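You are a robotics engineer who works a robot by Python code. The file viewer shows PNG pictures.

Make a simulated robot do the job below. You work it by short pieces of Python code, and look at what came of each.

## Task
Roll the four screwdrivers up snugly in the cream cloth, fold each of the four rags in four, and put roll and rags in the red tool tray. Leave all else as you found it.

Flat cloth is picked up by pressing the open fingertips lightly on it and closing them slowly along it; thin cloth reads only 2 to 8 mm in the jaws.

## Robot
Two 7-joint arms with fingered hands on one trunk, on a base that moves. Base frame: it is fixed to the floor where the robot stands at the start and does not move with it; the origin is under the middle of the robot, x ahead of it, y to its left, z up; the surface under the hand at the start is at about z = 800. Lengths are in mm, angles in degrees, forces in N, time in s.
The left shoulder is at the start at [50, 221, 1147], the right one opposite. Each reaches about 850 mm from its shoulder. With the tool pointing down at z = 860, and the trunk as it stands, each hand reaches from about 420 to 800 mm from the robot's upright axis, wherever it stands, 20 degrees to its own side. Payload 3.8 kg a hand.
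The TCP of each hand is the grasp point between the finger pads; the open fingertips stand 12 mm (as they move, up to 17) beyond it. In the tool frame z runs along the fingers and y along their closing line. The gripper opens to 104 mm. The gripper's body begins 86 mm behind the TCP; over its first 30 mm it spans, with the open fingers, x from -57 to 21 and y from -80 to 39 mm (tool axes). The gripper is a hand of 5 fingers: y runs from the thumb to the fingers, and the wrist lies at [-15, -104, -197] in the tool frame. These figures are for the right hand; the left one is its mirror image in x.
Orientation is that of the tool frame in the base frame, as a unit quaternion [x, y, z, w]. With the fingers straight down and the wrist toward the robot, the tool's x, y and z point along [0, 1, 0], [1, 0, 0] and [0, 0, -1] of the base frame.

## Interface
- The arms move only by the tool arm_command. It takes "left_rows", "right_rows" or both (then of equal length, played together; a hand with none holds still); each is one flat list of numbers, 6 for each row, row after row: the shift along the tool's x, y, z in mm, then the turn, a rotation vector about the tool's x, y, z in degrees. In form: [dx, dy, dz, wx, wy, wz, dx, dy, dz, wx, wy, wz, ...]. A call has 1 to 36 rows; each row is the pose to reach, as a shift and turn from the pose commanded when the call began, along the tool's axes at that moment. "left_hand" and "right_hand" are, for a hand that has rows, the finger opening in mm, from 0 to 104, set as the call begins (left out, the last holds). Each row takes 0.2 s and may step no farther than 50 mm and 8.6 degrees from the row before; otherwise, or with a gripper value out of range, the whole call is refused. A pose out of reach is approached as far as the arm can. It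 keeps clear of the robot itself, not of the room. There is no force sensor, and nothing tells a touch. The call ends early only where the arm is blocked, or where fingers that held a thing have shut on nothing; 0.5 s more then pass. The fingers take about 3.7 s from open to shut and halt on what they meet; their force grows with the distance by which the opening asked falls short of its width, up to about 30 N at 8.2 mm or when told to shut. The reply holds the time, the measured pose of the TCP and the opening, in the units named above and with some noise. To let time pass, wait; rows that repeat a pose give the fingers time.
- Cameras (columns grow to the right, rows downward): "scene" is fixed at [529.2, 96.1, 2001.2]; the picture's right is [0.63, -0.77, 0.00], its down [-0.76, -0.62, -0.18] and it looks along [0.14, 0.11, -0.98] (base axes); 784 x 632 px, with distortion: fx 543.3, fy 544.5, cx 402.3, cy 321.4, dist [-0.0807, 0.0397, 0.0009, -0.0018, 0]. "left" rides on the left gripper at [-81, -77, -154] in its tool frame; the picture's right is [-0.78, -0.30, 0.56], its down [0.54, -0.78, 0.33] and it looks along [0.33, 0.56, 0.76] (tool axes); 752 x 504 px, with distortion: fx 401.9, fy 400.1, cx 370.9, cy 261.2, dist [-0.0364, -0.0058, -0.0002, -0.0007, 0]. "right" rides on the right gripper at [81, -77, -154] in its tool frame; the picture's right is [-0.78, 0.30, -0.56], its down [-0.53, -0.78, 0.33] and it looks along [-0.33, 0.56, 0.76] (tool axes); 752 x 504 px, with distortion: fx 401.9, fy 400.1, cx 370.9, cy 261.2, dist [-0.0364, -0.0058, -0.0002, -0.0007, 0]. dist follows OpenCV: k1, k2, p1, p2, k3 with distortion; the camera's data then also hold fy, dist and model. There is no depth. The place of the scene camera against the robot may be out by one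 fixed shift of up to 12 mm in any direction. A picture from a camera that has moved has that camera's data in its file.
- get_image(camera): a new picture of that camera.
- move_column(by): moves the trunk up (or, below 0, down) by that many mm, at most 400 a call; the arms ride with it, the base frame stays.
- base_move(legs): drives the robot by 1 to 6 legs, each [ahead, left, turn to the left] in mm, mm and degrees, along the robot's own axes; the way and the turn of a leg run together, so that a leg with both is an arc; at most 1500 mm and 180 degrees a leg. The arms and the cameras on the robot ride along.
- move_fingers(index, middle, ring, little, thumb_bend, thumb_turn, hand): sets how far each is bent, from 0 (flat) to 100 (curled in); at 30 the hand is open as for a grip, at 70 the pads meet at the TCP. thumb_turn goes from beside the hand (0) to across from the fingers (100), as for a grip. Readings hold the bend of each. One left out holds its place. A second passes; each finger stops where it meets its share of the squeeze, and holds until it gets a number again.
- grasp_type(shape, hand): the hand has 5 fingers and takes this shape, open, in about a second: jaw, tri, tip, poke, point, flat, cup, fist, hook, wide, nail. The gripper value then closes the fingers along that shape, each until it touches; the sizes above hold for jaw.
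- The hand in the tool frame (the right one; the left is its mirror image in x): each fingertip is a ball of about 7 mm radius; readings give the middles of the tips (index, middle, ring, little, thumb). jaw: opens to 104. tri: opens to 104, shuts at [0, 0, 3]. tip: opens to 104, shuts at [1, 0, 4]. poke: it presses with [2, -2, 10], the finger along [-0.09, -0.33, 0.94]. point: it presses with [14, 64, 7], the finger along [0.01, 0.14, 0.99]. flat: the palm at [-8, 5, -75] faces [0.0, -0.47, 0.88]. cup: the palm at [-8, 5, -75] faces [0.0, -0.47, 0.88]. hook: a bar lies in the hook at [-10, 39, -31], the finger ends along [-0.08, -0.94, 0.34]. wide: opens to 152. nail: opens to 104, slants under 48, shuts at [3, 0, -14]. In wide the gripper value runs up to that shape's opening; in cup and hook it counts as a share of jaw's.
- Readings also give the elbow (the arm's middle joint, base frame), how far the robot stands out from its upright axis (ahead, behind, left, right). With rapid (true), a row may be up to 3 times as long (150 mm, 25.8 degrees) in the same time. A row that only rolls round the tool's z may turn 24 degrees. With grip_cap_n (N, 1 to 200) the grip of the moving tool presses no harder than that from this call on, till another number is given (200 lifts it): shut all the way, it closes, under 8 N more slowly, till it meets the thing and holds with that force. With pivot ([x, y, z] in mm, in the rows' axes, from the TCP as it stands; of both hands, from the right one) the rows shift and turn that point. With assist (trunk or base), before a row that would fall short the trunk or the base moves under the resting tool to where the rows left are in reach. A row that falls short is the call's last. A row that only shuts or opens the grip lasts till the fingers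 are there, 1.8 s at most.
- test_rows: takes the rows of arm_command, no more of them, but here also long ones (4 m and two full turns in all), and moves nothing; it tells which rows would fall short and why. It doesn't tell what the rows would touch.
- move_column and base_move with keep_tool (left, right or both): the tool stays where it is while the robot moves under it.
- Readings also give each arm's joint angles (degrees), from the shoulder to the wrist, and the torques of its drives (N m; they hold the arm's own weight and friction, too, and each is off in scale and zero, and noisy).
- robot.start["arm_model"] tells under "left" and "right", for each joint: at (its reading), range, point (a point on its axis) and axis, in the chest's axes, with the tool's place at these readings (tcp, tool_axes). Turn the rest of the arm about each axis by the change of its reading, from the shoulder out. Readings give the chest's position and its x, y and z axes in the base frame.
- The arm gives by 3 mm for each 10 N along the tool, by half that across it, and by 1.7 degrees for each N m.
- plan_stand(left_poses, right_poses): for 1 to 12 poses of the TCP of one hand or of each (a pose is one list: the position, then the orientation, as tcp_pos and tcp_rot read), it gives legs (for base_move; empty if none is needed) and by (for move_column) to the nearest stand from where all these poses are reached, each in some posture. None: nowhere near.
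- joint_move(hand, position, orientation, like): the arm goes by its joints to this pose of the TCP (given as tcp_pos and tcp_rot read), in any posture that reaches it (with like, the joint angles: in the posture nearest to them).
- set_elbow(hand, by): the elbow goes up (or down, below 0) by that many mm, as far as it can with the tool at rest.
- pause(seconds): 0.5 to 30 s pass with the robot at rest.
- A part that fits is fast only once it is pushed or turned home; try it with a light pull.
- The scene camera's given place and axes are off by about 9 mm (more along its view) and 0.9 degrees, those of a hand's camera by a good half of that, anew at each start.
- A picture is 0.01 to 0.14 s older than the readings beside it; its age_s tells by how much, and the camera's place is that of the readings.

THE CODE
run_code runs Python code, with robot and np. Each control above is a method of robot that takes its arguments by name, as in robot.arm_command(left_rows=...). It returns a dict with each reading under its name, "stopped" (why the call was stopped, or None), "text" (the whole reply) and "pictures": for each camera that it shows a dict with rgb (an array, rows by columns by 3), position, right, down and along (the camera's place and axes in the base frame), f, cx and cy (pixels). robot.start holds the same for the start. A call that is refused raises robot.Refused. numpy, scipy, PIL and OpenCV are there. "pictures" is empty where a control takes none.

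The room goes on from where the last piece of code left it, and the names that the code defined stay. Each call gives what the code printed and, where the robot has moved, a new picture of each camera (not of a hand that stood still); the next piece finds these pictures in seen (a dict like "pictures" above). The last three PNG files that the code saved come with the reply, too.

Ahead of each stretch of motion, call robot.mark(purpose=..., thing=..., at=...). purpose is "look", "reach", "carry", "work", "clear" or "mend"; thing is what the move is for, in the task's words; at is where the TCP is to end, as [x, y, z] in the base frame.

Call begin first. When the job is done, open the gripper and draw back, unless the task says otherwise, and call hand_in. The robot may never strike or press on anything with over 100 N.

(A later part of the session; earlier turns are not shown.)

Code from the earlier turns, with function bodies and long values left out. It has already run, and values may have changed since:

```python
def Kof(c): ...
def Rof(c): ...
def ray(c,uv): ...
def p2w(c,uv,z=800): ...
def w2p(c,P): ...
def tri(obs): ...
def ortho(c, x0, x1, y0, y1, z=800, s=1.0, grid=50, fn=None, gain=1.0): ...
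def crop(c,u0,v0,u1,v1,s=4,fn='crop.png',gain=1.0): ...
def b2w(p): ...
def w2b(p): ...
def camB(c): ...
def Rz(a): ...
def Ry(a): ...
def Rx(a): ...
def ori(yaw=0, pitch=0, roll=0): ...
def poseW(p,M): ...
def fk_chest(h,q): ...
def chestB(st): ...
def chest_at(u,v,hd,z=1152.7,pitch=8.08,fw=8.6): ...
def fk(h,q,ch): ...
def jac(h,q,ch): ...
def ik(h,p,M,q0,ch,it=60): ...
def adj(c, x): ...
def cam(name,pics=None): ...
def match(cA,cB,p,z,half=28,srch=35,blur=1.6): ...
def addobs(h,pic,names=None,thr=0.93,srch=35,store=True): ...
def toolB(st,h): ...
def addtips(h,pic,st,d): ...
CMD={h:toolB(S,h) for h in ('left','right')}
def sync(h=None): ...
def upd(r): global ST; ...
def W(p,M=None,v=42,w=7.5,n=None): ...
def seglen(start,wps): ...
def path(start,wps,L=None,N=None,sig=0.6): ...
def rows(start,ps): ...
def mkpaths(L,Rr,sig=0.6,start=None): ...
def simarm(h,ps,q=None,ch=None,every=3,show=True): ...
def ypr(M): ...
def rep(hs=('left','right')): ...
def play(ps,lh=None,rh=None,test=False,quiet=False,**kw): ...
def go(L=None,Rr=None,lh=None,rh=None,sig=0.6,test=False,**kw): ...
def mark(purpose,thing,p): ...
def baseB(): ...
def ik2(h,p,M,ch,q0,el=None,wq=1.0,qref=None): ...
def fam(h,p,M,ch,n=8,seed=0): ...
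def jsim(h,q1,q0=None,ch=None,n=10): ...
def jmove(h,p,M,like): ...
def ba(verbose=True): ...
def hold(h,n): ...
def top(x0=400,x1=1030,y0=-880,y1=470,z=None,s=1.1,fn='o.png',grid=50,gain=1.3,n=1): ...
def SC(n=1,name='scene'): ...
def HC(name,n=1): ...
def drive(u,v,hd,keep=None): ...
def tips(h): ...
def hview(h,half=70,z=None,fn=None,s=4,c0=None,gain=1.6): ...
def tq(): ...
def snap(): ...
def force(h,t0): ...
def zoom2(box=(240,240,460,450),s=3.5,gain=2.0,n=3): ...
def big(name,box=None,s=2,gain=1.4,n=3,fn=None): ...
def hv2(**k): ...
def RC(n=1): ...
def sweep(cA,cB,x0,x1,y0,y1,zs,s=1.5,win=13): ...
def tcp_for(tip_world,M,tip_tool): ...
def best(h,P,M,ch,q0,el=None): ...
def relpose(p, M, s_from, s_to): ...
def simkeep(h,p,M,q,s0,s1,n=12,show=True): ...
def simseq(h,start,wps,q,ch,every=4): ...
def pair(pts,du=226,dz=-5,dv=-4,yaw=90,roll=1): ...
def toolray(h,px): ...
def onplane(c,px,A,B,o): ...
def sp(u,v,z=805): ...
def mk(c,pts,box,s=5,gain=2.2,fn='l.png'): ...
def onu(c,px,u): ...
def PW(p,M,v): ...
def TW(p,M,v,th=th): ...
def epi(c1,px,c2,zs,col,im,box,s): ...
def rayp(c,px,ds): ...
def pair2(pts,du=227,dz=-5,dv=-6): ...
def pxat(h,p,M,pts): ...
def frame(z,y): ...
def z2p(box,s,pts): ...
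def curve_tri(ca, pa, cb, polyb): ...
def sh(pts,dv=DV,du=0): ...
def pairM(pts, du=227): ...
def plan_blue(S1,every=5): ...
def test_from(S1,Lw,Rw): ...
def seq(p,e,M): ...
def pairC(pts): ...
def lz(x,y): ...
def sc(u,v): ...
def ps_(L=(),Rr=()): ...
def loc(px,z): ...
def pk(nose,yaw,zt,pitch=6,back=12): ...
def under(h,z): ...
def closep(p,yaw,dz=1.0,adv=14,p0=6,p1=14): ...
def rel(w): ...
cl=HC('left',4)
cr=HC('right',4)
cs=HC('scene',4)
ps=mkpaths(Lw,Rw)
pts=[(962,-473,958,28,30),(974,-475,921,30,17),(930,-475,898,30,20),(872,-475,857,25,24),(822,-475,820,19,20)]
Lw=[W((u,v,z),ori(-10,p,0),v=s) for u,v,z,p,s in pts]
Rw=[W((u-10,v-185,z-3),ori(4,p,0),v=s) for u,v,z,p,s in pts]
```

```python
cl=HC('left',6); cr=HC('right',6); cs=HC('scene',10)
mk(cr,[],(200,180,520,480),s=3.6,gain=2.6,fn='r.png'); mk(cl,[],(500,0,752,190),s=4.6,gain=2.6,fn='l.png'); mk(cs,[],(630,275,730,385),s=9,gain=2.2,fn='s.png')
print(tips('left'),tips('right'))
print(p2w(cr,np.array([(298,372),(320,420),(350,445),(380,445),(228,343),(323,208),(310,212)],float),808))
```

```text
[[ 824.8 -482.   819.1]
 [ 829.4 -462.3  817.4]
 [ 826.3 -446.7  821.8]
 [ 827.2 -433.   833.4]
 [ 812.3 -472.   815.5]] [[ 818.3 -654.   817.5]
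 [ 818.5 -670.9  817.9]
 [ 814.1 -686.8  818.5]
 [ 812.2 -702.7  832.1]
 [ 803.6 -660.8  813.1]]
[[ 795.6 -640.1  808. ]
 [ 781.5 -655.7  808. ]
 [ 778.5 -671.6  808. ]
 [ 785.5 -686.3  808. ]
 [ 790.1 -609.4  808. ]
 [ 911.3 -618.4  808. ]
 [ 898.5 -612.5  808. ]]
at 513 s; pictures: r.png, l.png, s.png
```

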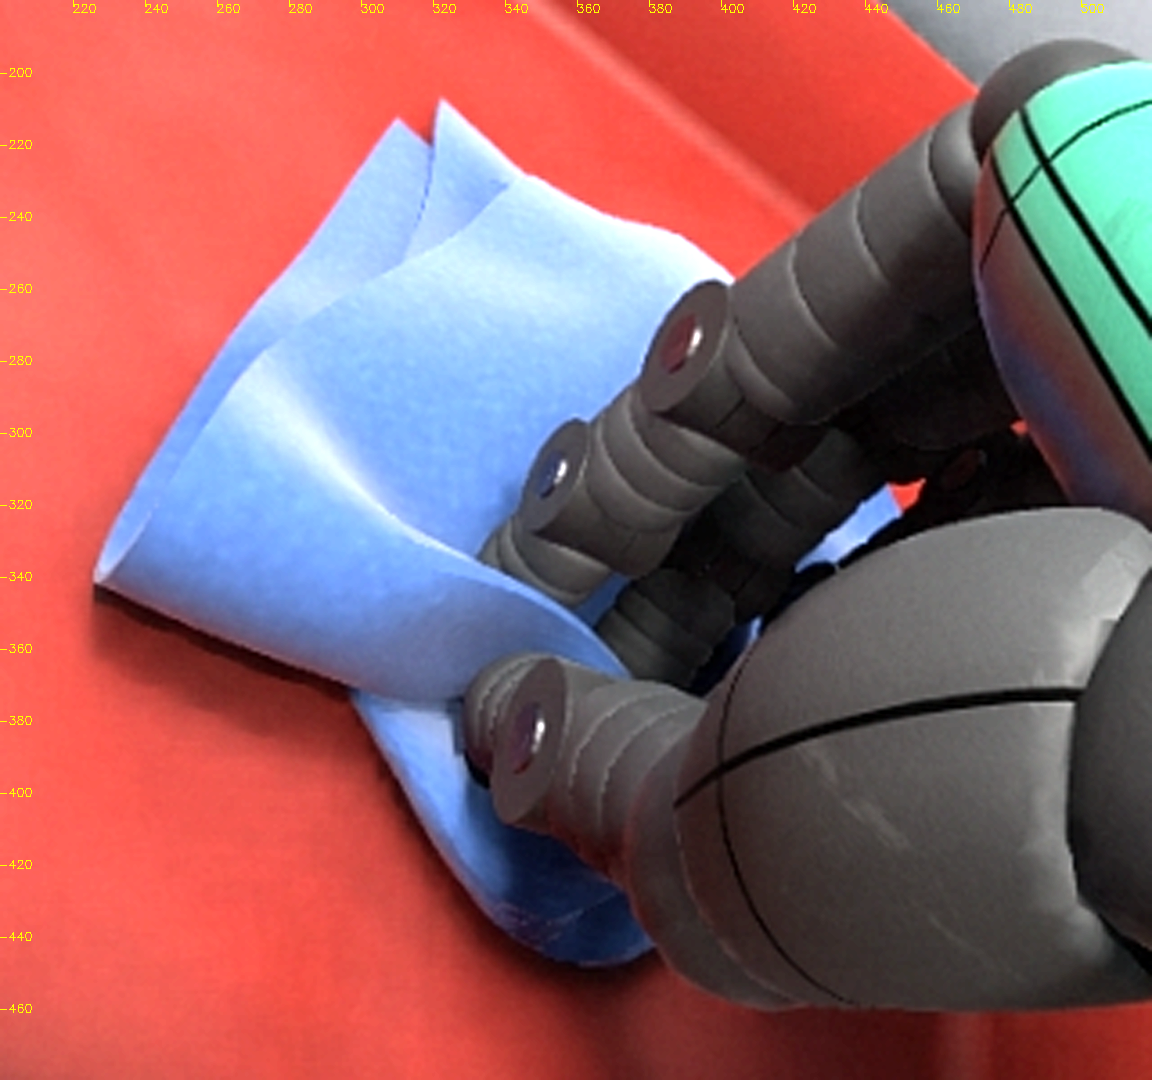

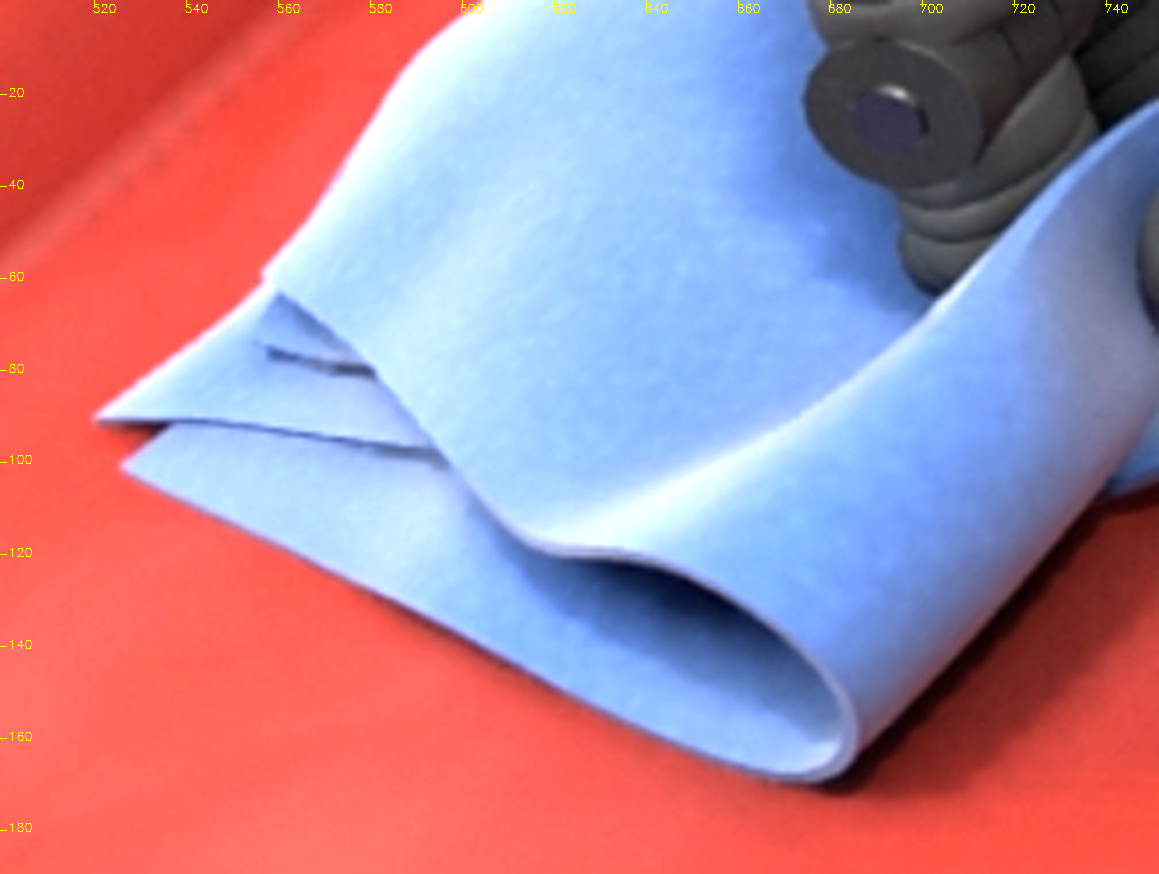

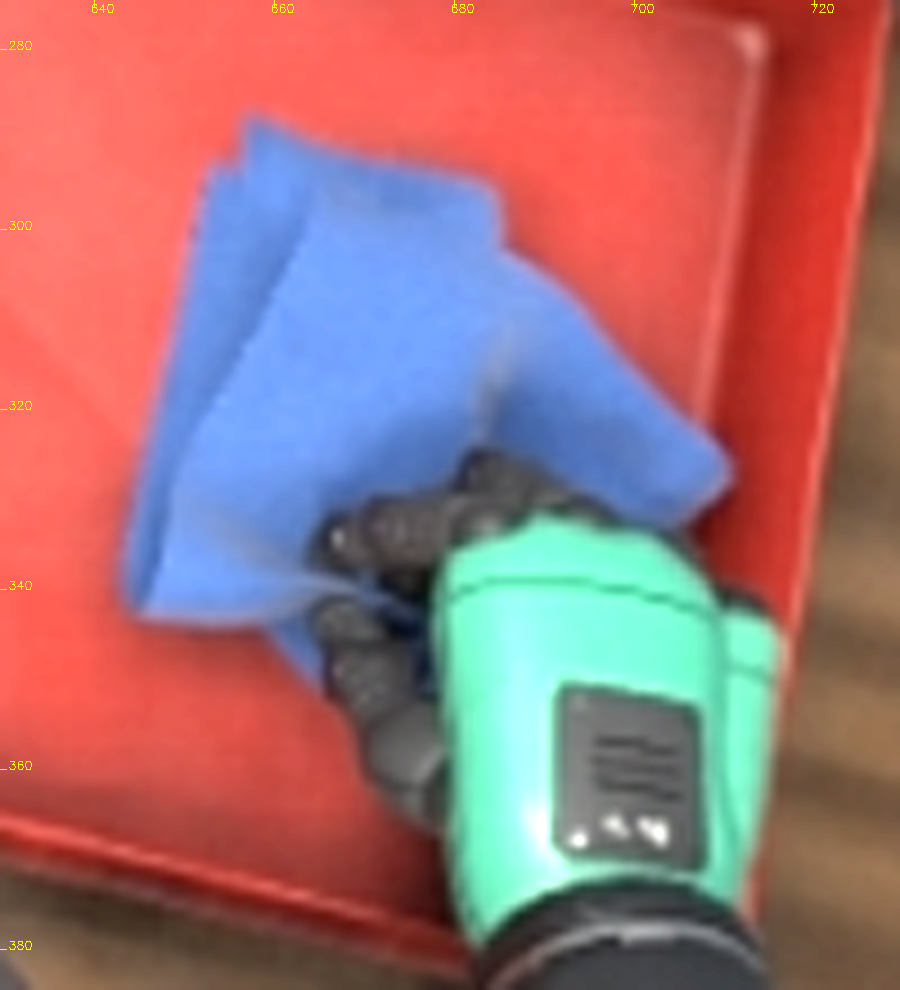

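```python
Lw=[W((826,-475,823.5),ori(-9,20,0),n=1.5),W((850,-474,824),ori(-6,26,0),n=4),W((869,-473,824.5),ori(-4,31,0),n=4)]
Rw=[W((816,-658,840),ori(6,19,-2),n=1.5),W((860,-660,905),ori(14,22,-10),n=4),W((925,-668,945),ori(20,25,-16),n=4)]
ps=mkpaths(Lw,Rw); simarm('right',ps['right'])
d=[np.linalg.norm(a[0]+a[1]@[-81,-87,-168]-b[0]-b[1]@[81,-87,-168]) for a,b in zip(ps['left'],ps['right'])]; print(np.round(d))
play(ps,test=True)
```

```text
right 0 [ 813.5 -659.3  825.3] q [ 46.  24. -37.  79.  35. -44.   4.] err 0.1 0.0 elb [ 325. -710.  947.] wr [ 652. -685.  978.]
right 3 [ 836.1 -658.9  869.7] q [ 52.  23. -38.  78.  37. -45.  -0.] err 0.0 0.0 elb [ 347. -713.  966.] wr [ 671. -683. 1018.]
right 6 [ 871.1 -661.4  911.5] q [ 60.  20. -39.  71.  40. -44.  -8.] err 0.0 0.0 elb [ 377. -707.  992.] wr [ 699. -684. 1053.]
right 9 [ 916.2 -666.9  939.6] q [ 68.  14. -41.  56.  46. -39. -19.] err 0.0 0.0 elb [ 412. -688. 1025.] wr [ 738. -690. 1073.]
right 10 [ 925. -668.  945.] q [ 70.  13. -41.  53.  47. -38. -22.] err 0.0 0.0 elb [ 419. -683. 1033.] wr [ 745. -691. 1076.]
[ 56.  56.  59.  67.  76.  87.  97. 107. 117. 128. 134.]
11 rows: every row is in reach
left fingertips at the last pose, as now bent (base frame): [[995.0, -61.0, 824.0], [988.0, -42.0, 822.0], [977.0, -32.0, 825.0], [968.0, -19.0, 836.0], [980.0, -60.0, 817.0]]
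right fingertips at the last pose, as now bent (base frame): [[1123.0, -202.0, 942.0], [1133.0, -216.0, 947.0], [1138.0, -230.0, 952.0], [1142.0, -243.0, 968.0], [1116.0, -216.0, 939.0]]
at 513 s; pictures: scene
```

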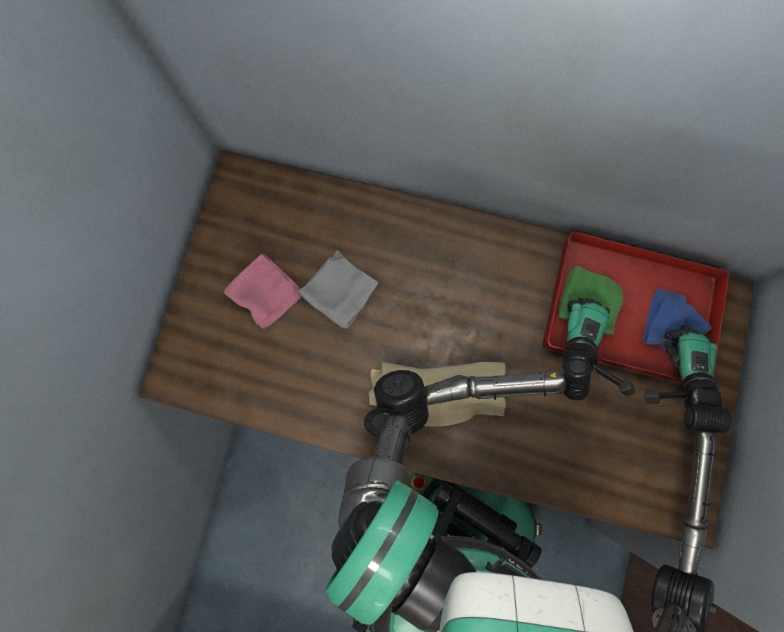

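```python
Rw=[W((816,-658,840),ori(6,19,-2),n=1.5),W((862,-656,905),ori(14,22,-10),n=4),W((935,-657,945),ori(20,25,-16),n=4)]
mark('mend','blue rag',Rw[-1]['p'])
go(Lw,Rw)
top(700,1030,-820,-370,z=808,s=2.6,gain=1.8,n=4); big('left',s=1.5,gain=2.2,fn='l.png'); big('right',s=1.5,gain=2.2,fn='r.png')
```

```text
left p [ 869.  -472.9  825.1] dev [-0.   0.1  0.6] ypr [-4.4 31.1 -0.1] w 0.0 elb [ 548. -142.  945.] q [ 50.  18. -59.  82. -22. -69.  78.]
right p [ 934.9 -656.2  945.8] dev [-0.1  0.8  0.8] ypr [ 20.   24.9 -16. ] w 0.0 elb [ 428. -672. 1038.] q [ 72.  10. -41.  49.  46. -37. -22.]
t 515.5 base [ 213.  -323.1] -20.0 chest [ 224.3 -327.3 1153.4] stopped None
at 516 s; pictures: scene, right, left, o.png, l.png, r.png
```

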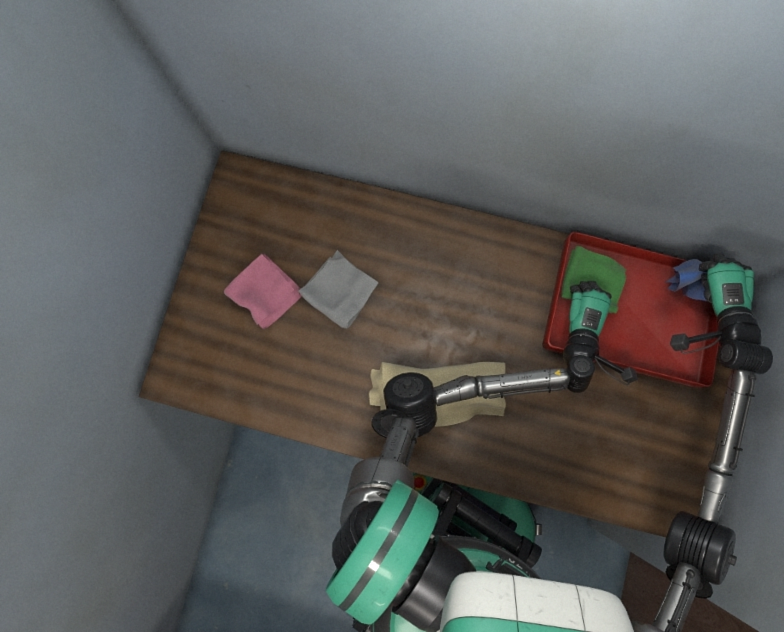

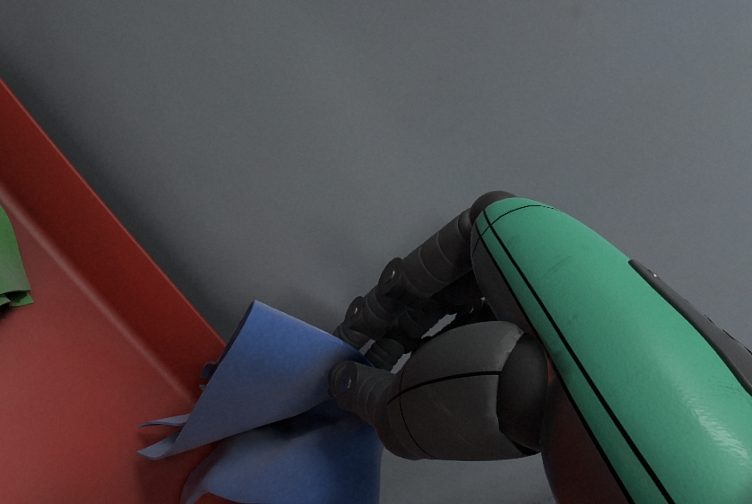

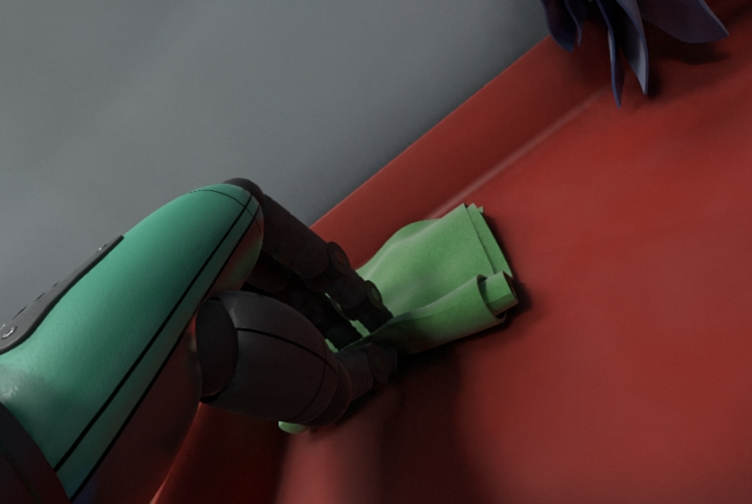

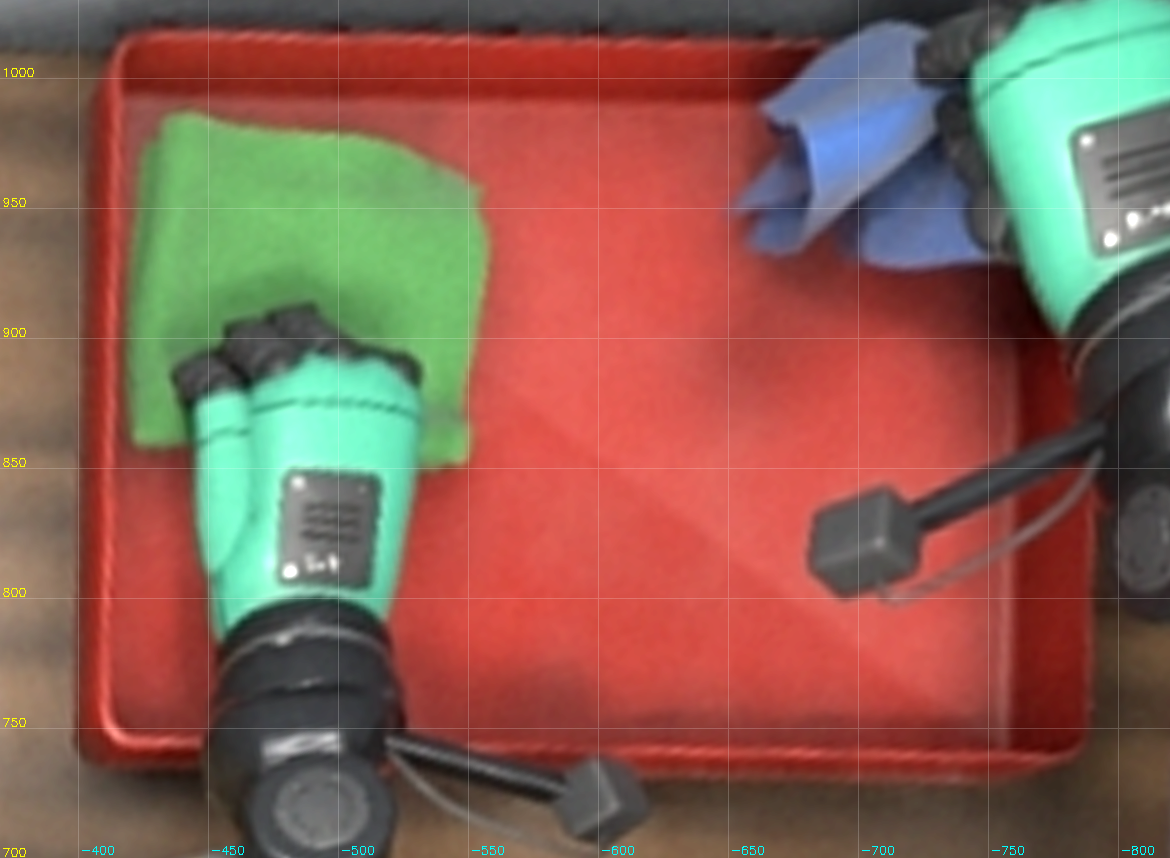

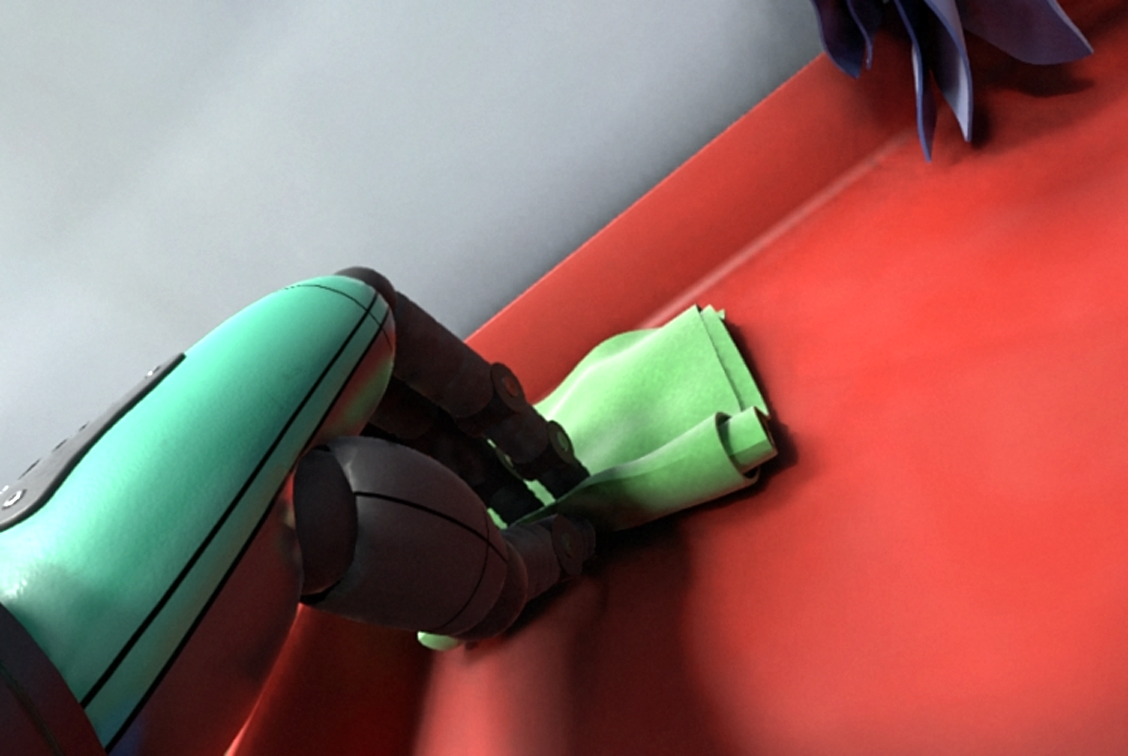

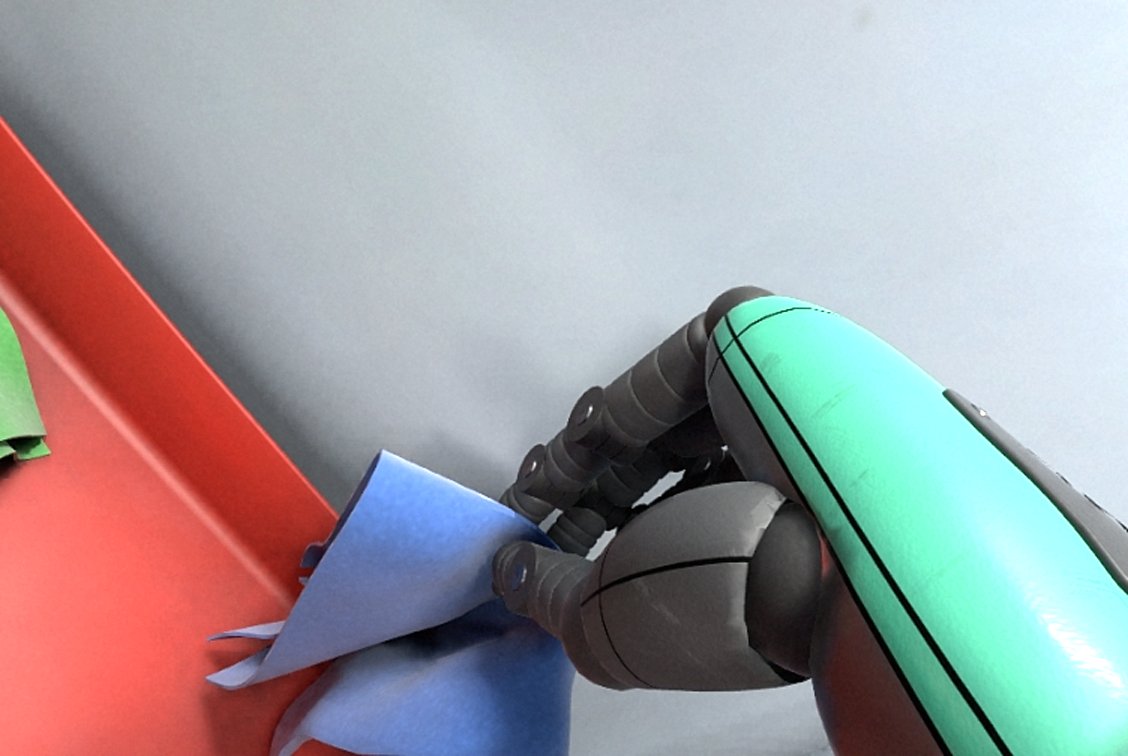

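```python
Lw=[W((866,-473,827),ori(-4,30,0),n=1.5),W((860,-473,832),ori(-4,29,0),n=2.5),W((853,-473,836),ori(-4,28,0),n=3),W((845,-473,865),ori(-8,28,0),n=2),W((835,-500,915),ori(-42,42,0),v=30)]
ps=mkpaths(Lw,None); simarm('left',ps['left'],every=4)
cr=HC('right')
print(np.round([np.linalg.norm(a[0]+a[1]@[-81,-87,-168]-CMD['right'][0]-CMD['right'][1]@[81,-87,-168]) for a in ps['left']]))
mark('clear','green rag',Lw[-1]['p'])
play(ps,lh=36)
top(700,1030,-820,-370,z=808,s=2.6,gain=1.8,n=4); big('left',s=1.8,gain=2.4,fn='l.png')
```

```text
left 0 [ 867.9 -473.   825.4] q [ 50.  17. -59.  82. -21. -69.  77.] err 0.0 0.0 elb [ 548. -143.  945.] wr [ 679. -445.  942.]
left 4 [ 858.9 -473.   832.6] q [ 50.  18. -58.  85. -19. -72.  75.] err 0.0 0.0 elb [ 549. -140.  946.] wr [ 674. -445.  955.]
left 8 [ 847.4 -473.3  856.6] q [ 50.  20. -57.  91. -15. -73.  71.] err 0.0 0.0 elb [ 552. -128.  949.] wr [ 666. -435.  981.]
left 12 [ 838.  -491.8  899.8] q [ 50.  33. -58. 101.  -9. -47.  65.] err 0.0 0.0 elb [557. -64. 967.] wr [ 674. -371.  991.]
left 14 [ 835. -500.  915.] q [ 52.  38. -59. 101.  -6. -33.  63.] err 0.0 0.0 elb [561. -46. 980.] wr [ 689. -349.  992.]
[132. 130. 128. 127. 126. 125. 124. 121. 120. 126. 141. 157. 172. 185. 192.]
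left p [ 834.7 -500.1  915.8] dev [-0.3 -0.1  0.8] ypr [-42.1  42.    0.1] w 37.0 elb [561. -45. 981.] q [ 52.  38. -59. 101.  -6. -33.  63.]
t 520.0 base [ 213.  -323.1] -20.0 chest [ 224.1 -327.5 1153.7] stopped None
at 520 s; pictures: scene, left, o.png, l.png
```

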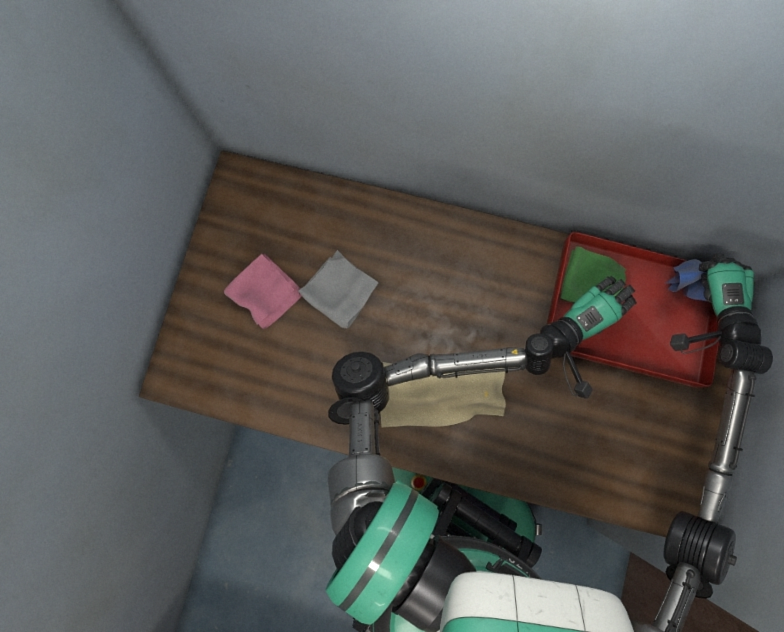

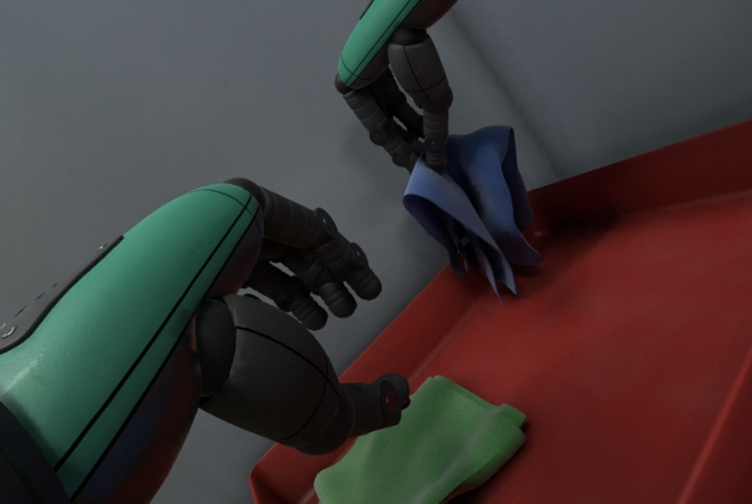

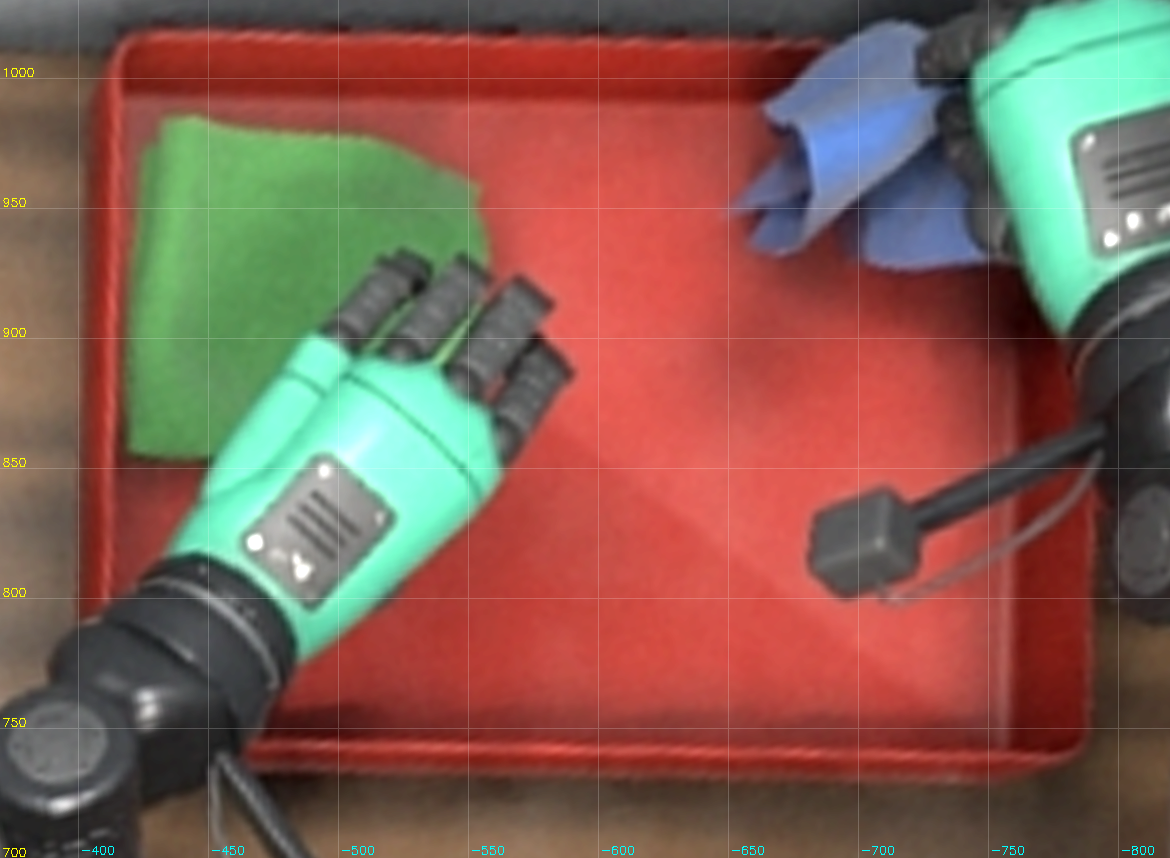

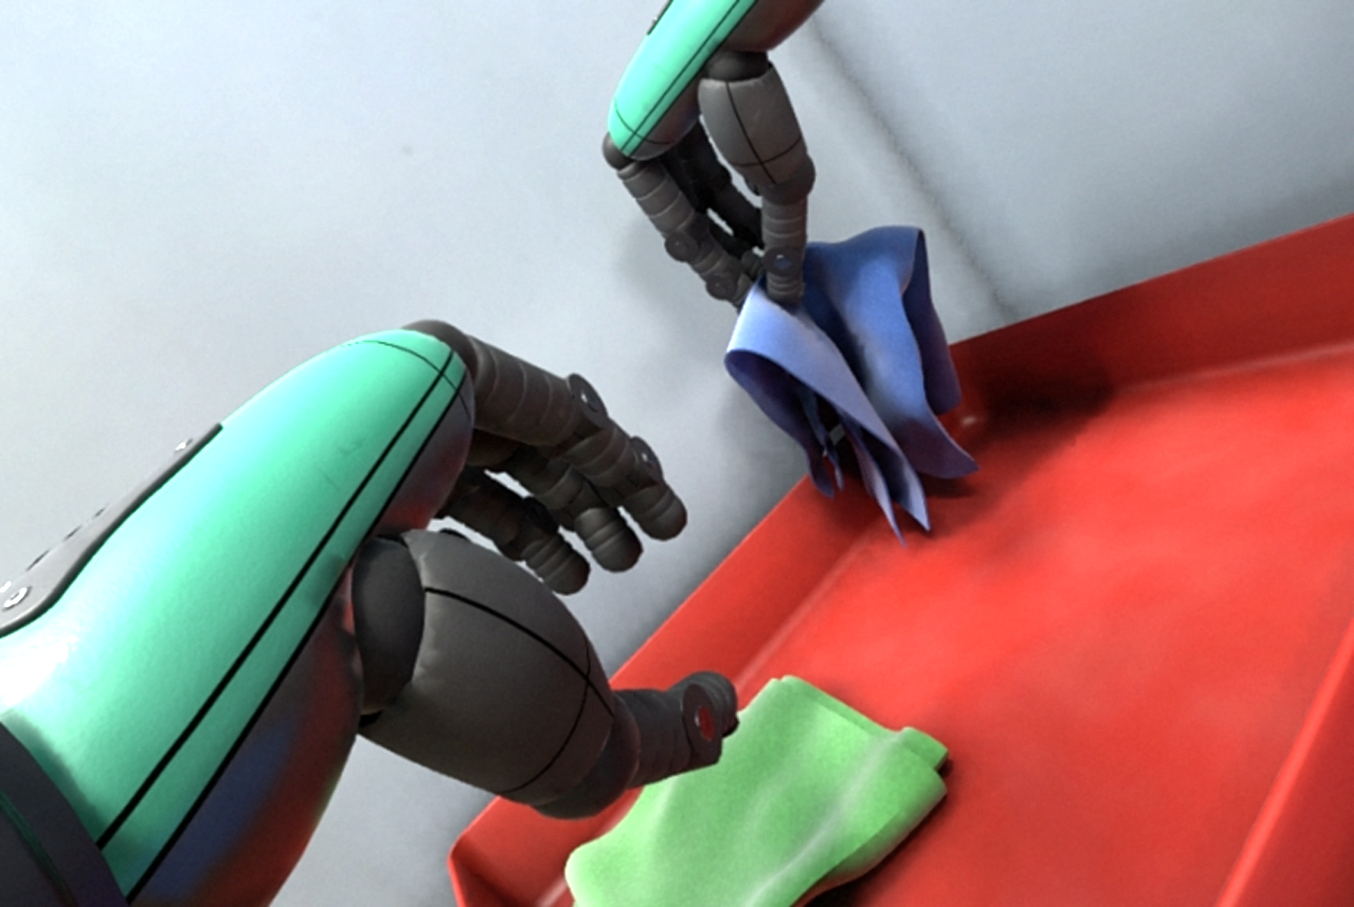

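```python
cl=HC('left',8); cr=HC('right',6); cs=HC('scene',8)
mk(cl,[],(385,100,570,310),s=5.5,gain=3.2,fn='l.png'); mk(cr,[],(120,280,420,504),s=4,gain=2.8,fn='r.png'); mk(cs,[],(655,245,735,320),s=12,gain=2.0,fn='s.png')
print(tri([(cl,np.array((516,295.))),(cr,np.array((137,453.)))]),tri([(cl,np.array((502,301.))),(cr,np.array((137,426.)))]),tri([(cl,np.array((403,197.))),(cr,np.array((252,301.)))]))
for px in [(511,127),(543,260),(534,226)]:
    P=rayp(cl,px,[260,280,300,320,340,360]); print(px,P.round().tolist(),w2p(cr,P).round().tolist(),w2p(cs,P+[2,-13,0]).round().tolist())
```

```text
(array([ 919.4, -641. ,  816.3]), [array([ 1.2, -0.4]), array([ 0.1, -2.1])]) (array([ 928.1, -631.6,  817.9]), [array([ 0.6, -0.2]), array([ 0.1, -1.1])]) (array([ 907.7, -604.4,  942.2]), [array([ 2.8, -0.3]), array([ 0.7, -5.5])])
(511, 127) [[835.0, -646.0, 942.0], [849.0, -661.0, 939.0], [862.0, -675.0, 937.0], [875.0, -690.0, 934.0], [888.0, -705.0, 931.0], [901.0, -720.0, 928.0]] [[240.0, 589.0], [292.0, 569.0], [330.0, 554.0], [358.0, 542.0], [381.0, 533.0], [400.0, 526.0]] [[693.0, 320.0], [700.0, 315.0], [707.0, 311.0], [714.0, 307.0], [721.0, 303.0], [728.0, 298.0]]
(543, 260) [[839.0, -612.0, 869.0], [852.0, -624.0, 860.0], [866.0, -636.0, 852.0], [879.0, -648.0, 843.0], [893.0, -660.0, 835.0], [906.0, -673.0, 826.0]] [[-10.0, 544.0], [45.0, 535.0], [89.0, 526.0], [124.0, 519.0], [153.0, 514.0], [176.0, 509.0]] [[660.0, 320.0], [664.0, 316.0], [669.0, 313.0], [673.0, 309.0], [677.0, 305.0], [682.0, 301.0]]
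(534, 226) [[840.0, -622.0, 887.0], [854.0, -635.0, 880.0], [867.0, -648.0, 873.0], [881.0, -661.0, 866.0], [894.0, -674.0, 859.0], [908.0, -687.0, 852.0]] [[50.0, 551.0], [105.0, 540.0], [148.0, 530.0], [182.0, 523.0], [209.0, 516.0], [231.0, 511.0]] [[669.0, 319.0], [674.0, 315.0], [679.0, 311.0], [684.0, 307.0], [689.0, 303.0], [694.0, 300.0]]
at 520 s; pictures: l.png, r.png, s.png
```

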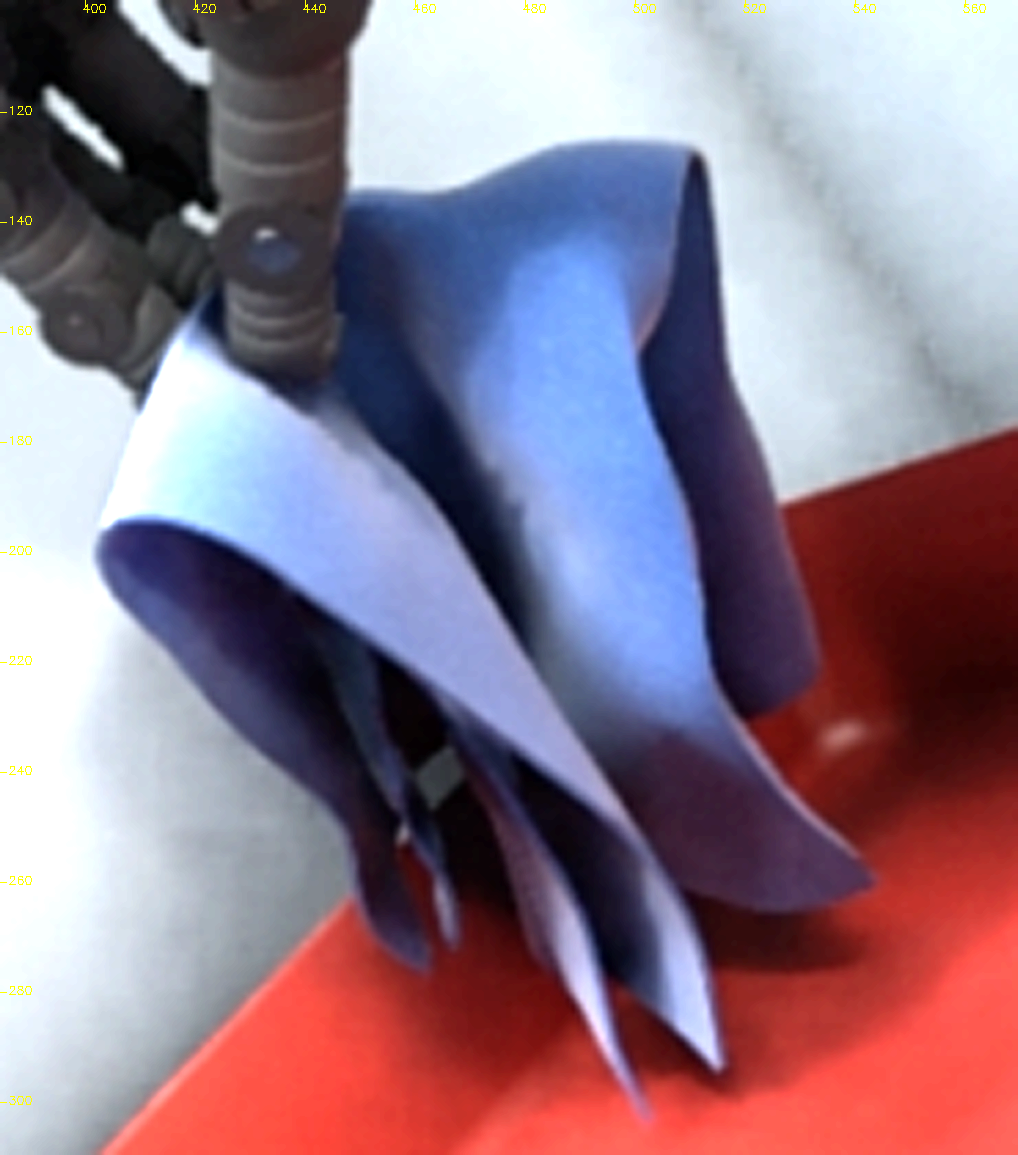

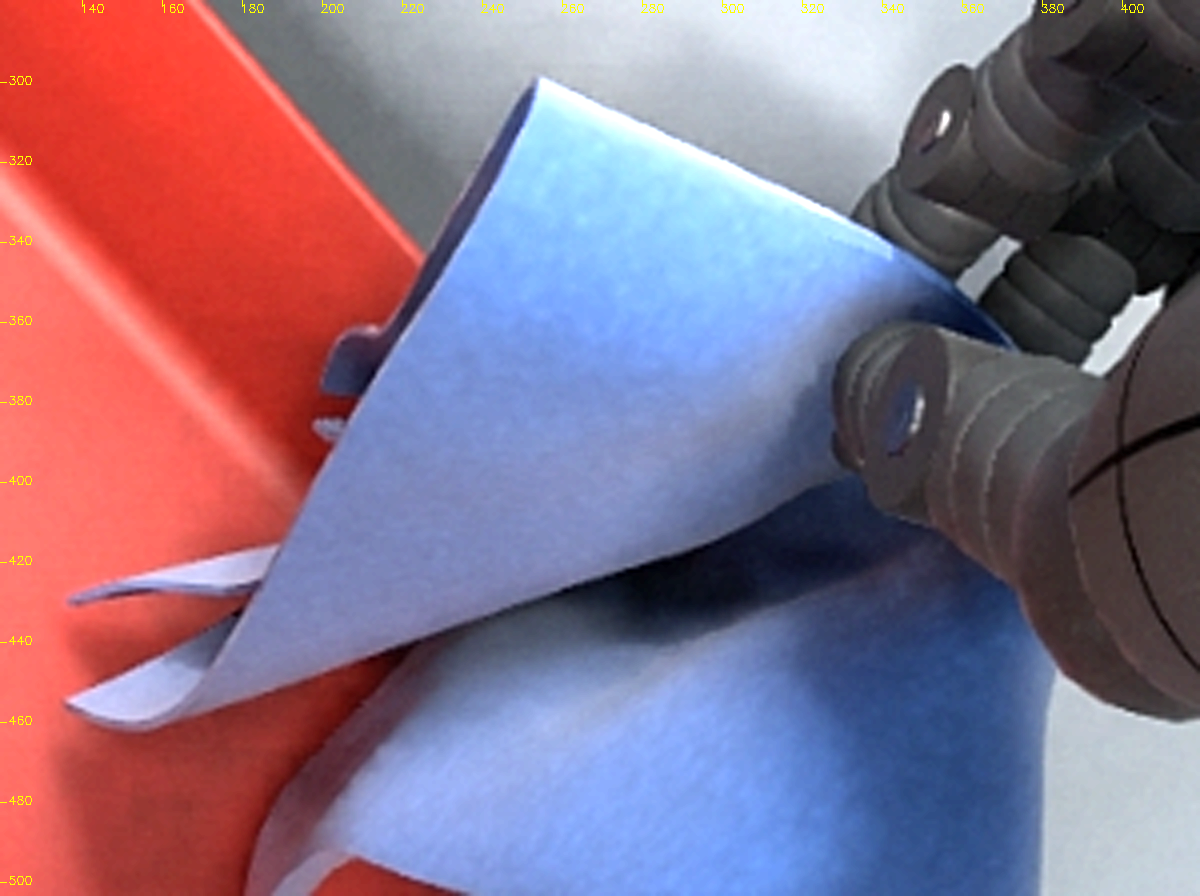

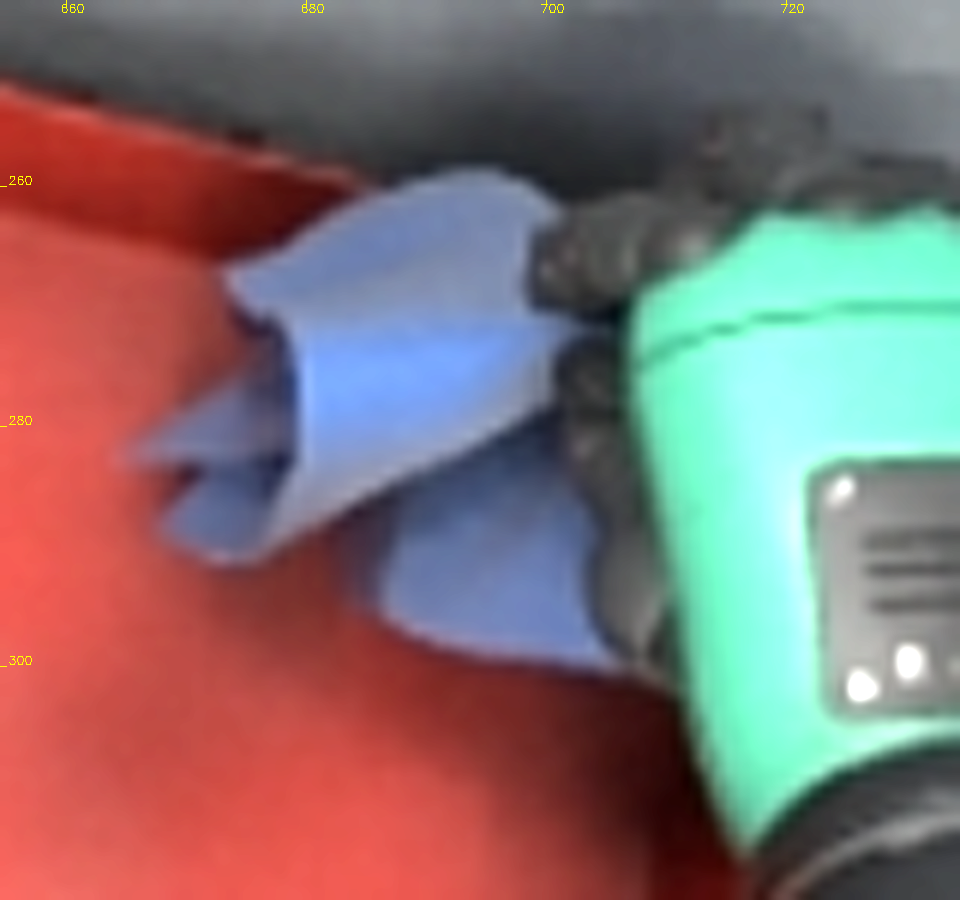

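```python
def orx(yaw,pitch,phi): return Rx(phi)@ori(yaw,pitch,0)
Rw=[W((915,-652,942),orx(12,62,-12),w=6)]
ps=mkpaths(None,Rw); simarm('right',ps['right'])
print(np.round([np.linalg.norm(a[0]+a[1]@[81,-87,-168]-CMD['left'][0]-CMD['left'][1]@[-81,-87,-168]) for a in ps['right']]),[ (a[0]+a[1]@[81,-87,-168]).round() for a in ps['right'][-1:]],CMD['left'][0]+CMD['left'][1]@[-81,-87,-168])
play(ps,test=True)
```

```text
right 0 [ 933.1 -656.5  944.7] q [ 69.  12. -40.  52.  48. -34. -23.] err 0.0 0.0 elb [ 420. -677. 1027.] wr [ 747. -683. 1066.]
right 3 [ 923.3 -654.1  943.3] q [ 60.  17. -39.  60.  71. -17. -44.] err 0.0 0.0 elb [ 386. -694.  990.] wr [ 715. -700. 1009.]
right 6 [ 915. -652.  942.] q [  50.    8.  -19.   57.  112.  -22. -102.] err 0.0 0.0 elb [ 376. -653.  950.] wr [ 700. -712.  955.]
[188. 183. 180. 180. 181. 185. 188.] [array([ 713., -613.,  936.])] [ 649.2 -441.7  981.6]
7 rows: every row is in reach
right fingertips at the last pose, as now bent (base frame): [[1107.0, -190.0, 945.0], [1116.0, -205.0, 947.0], [1122.0, -220.0, 948.0], [1122.0, -238.0, 959.0], [1104.0, -202.0, 933.0]]
at 520 s; pictures: scene
```

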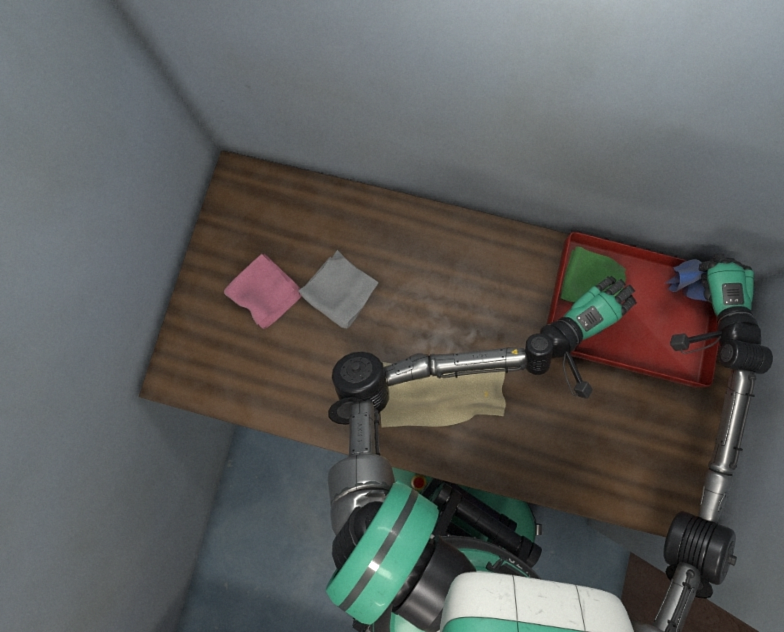

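```python
mark('mend','blue rag',Rw[-1]['p'])
play(ps)
cl=HC('left',6); cr=HC('right',4); cs=HC('scene',6)
mk(cl,[],(370,70,600,310),s=4.5,gain=3.2,fn='l.png'); mk(cs,[],(645,235,745,335),s=9,gain=2.0,fn='s.png');
```

```text
right p [ 914.6 -650.9  942.9] dev [-0.4  1.1  0.9] ypr [ 31.3  57.8 -22.4] w 0.0 elb [ 376. -649.  949.] q [  49.    8.  -18.   58.  109.  -23. -102.]
t 522.4 base [ 213.  -323.1] -20.0 chest [ 224.  -327.4 1153.8] stopped None
at 523 s; pictures: scene, right, l.png, s.png
```

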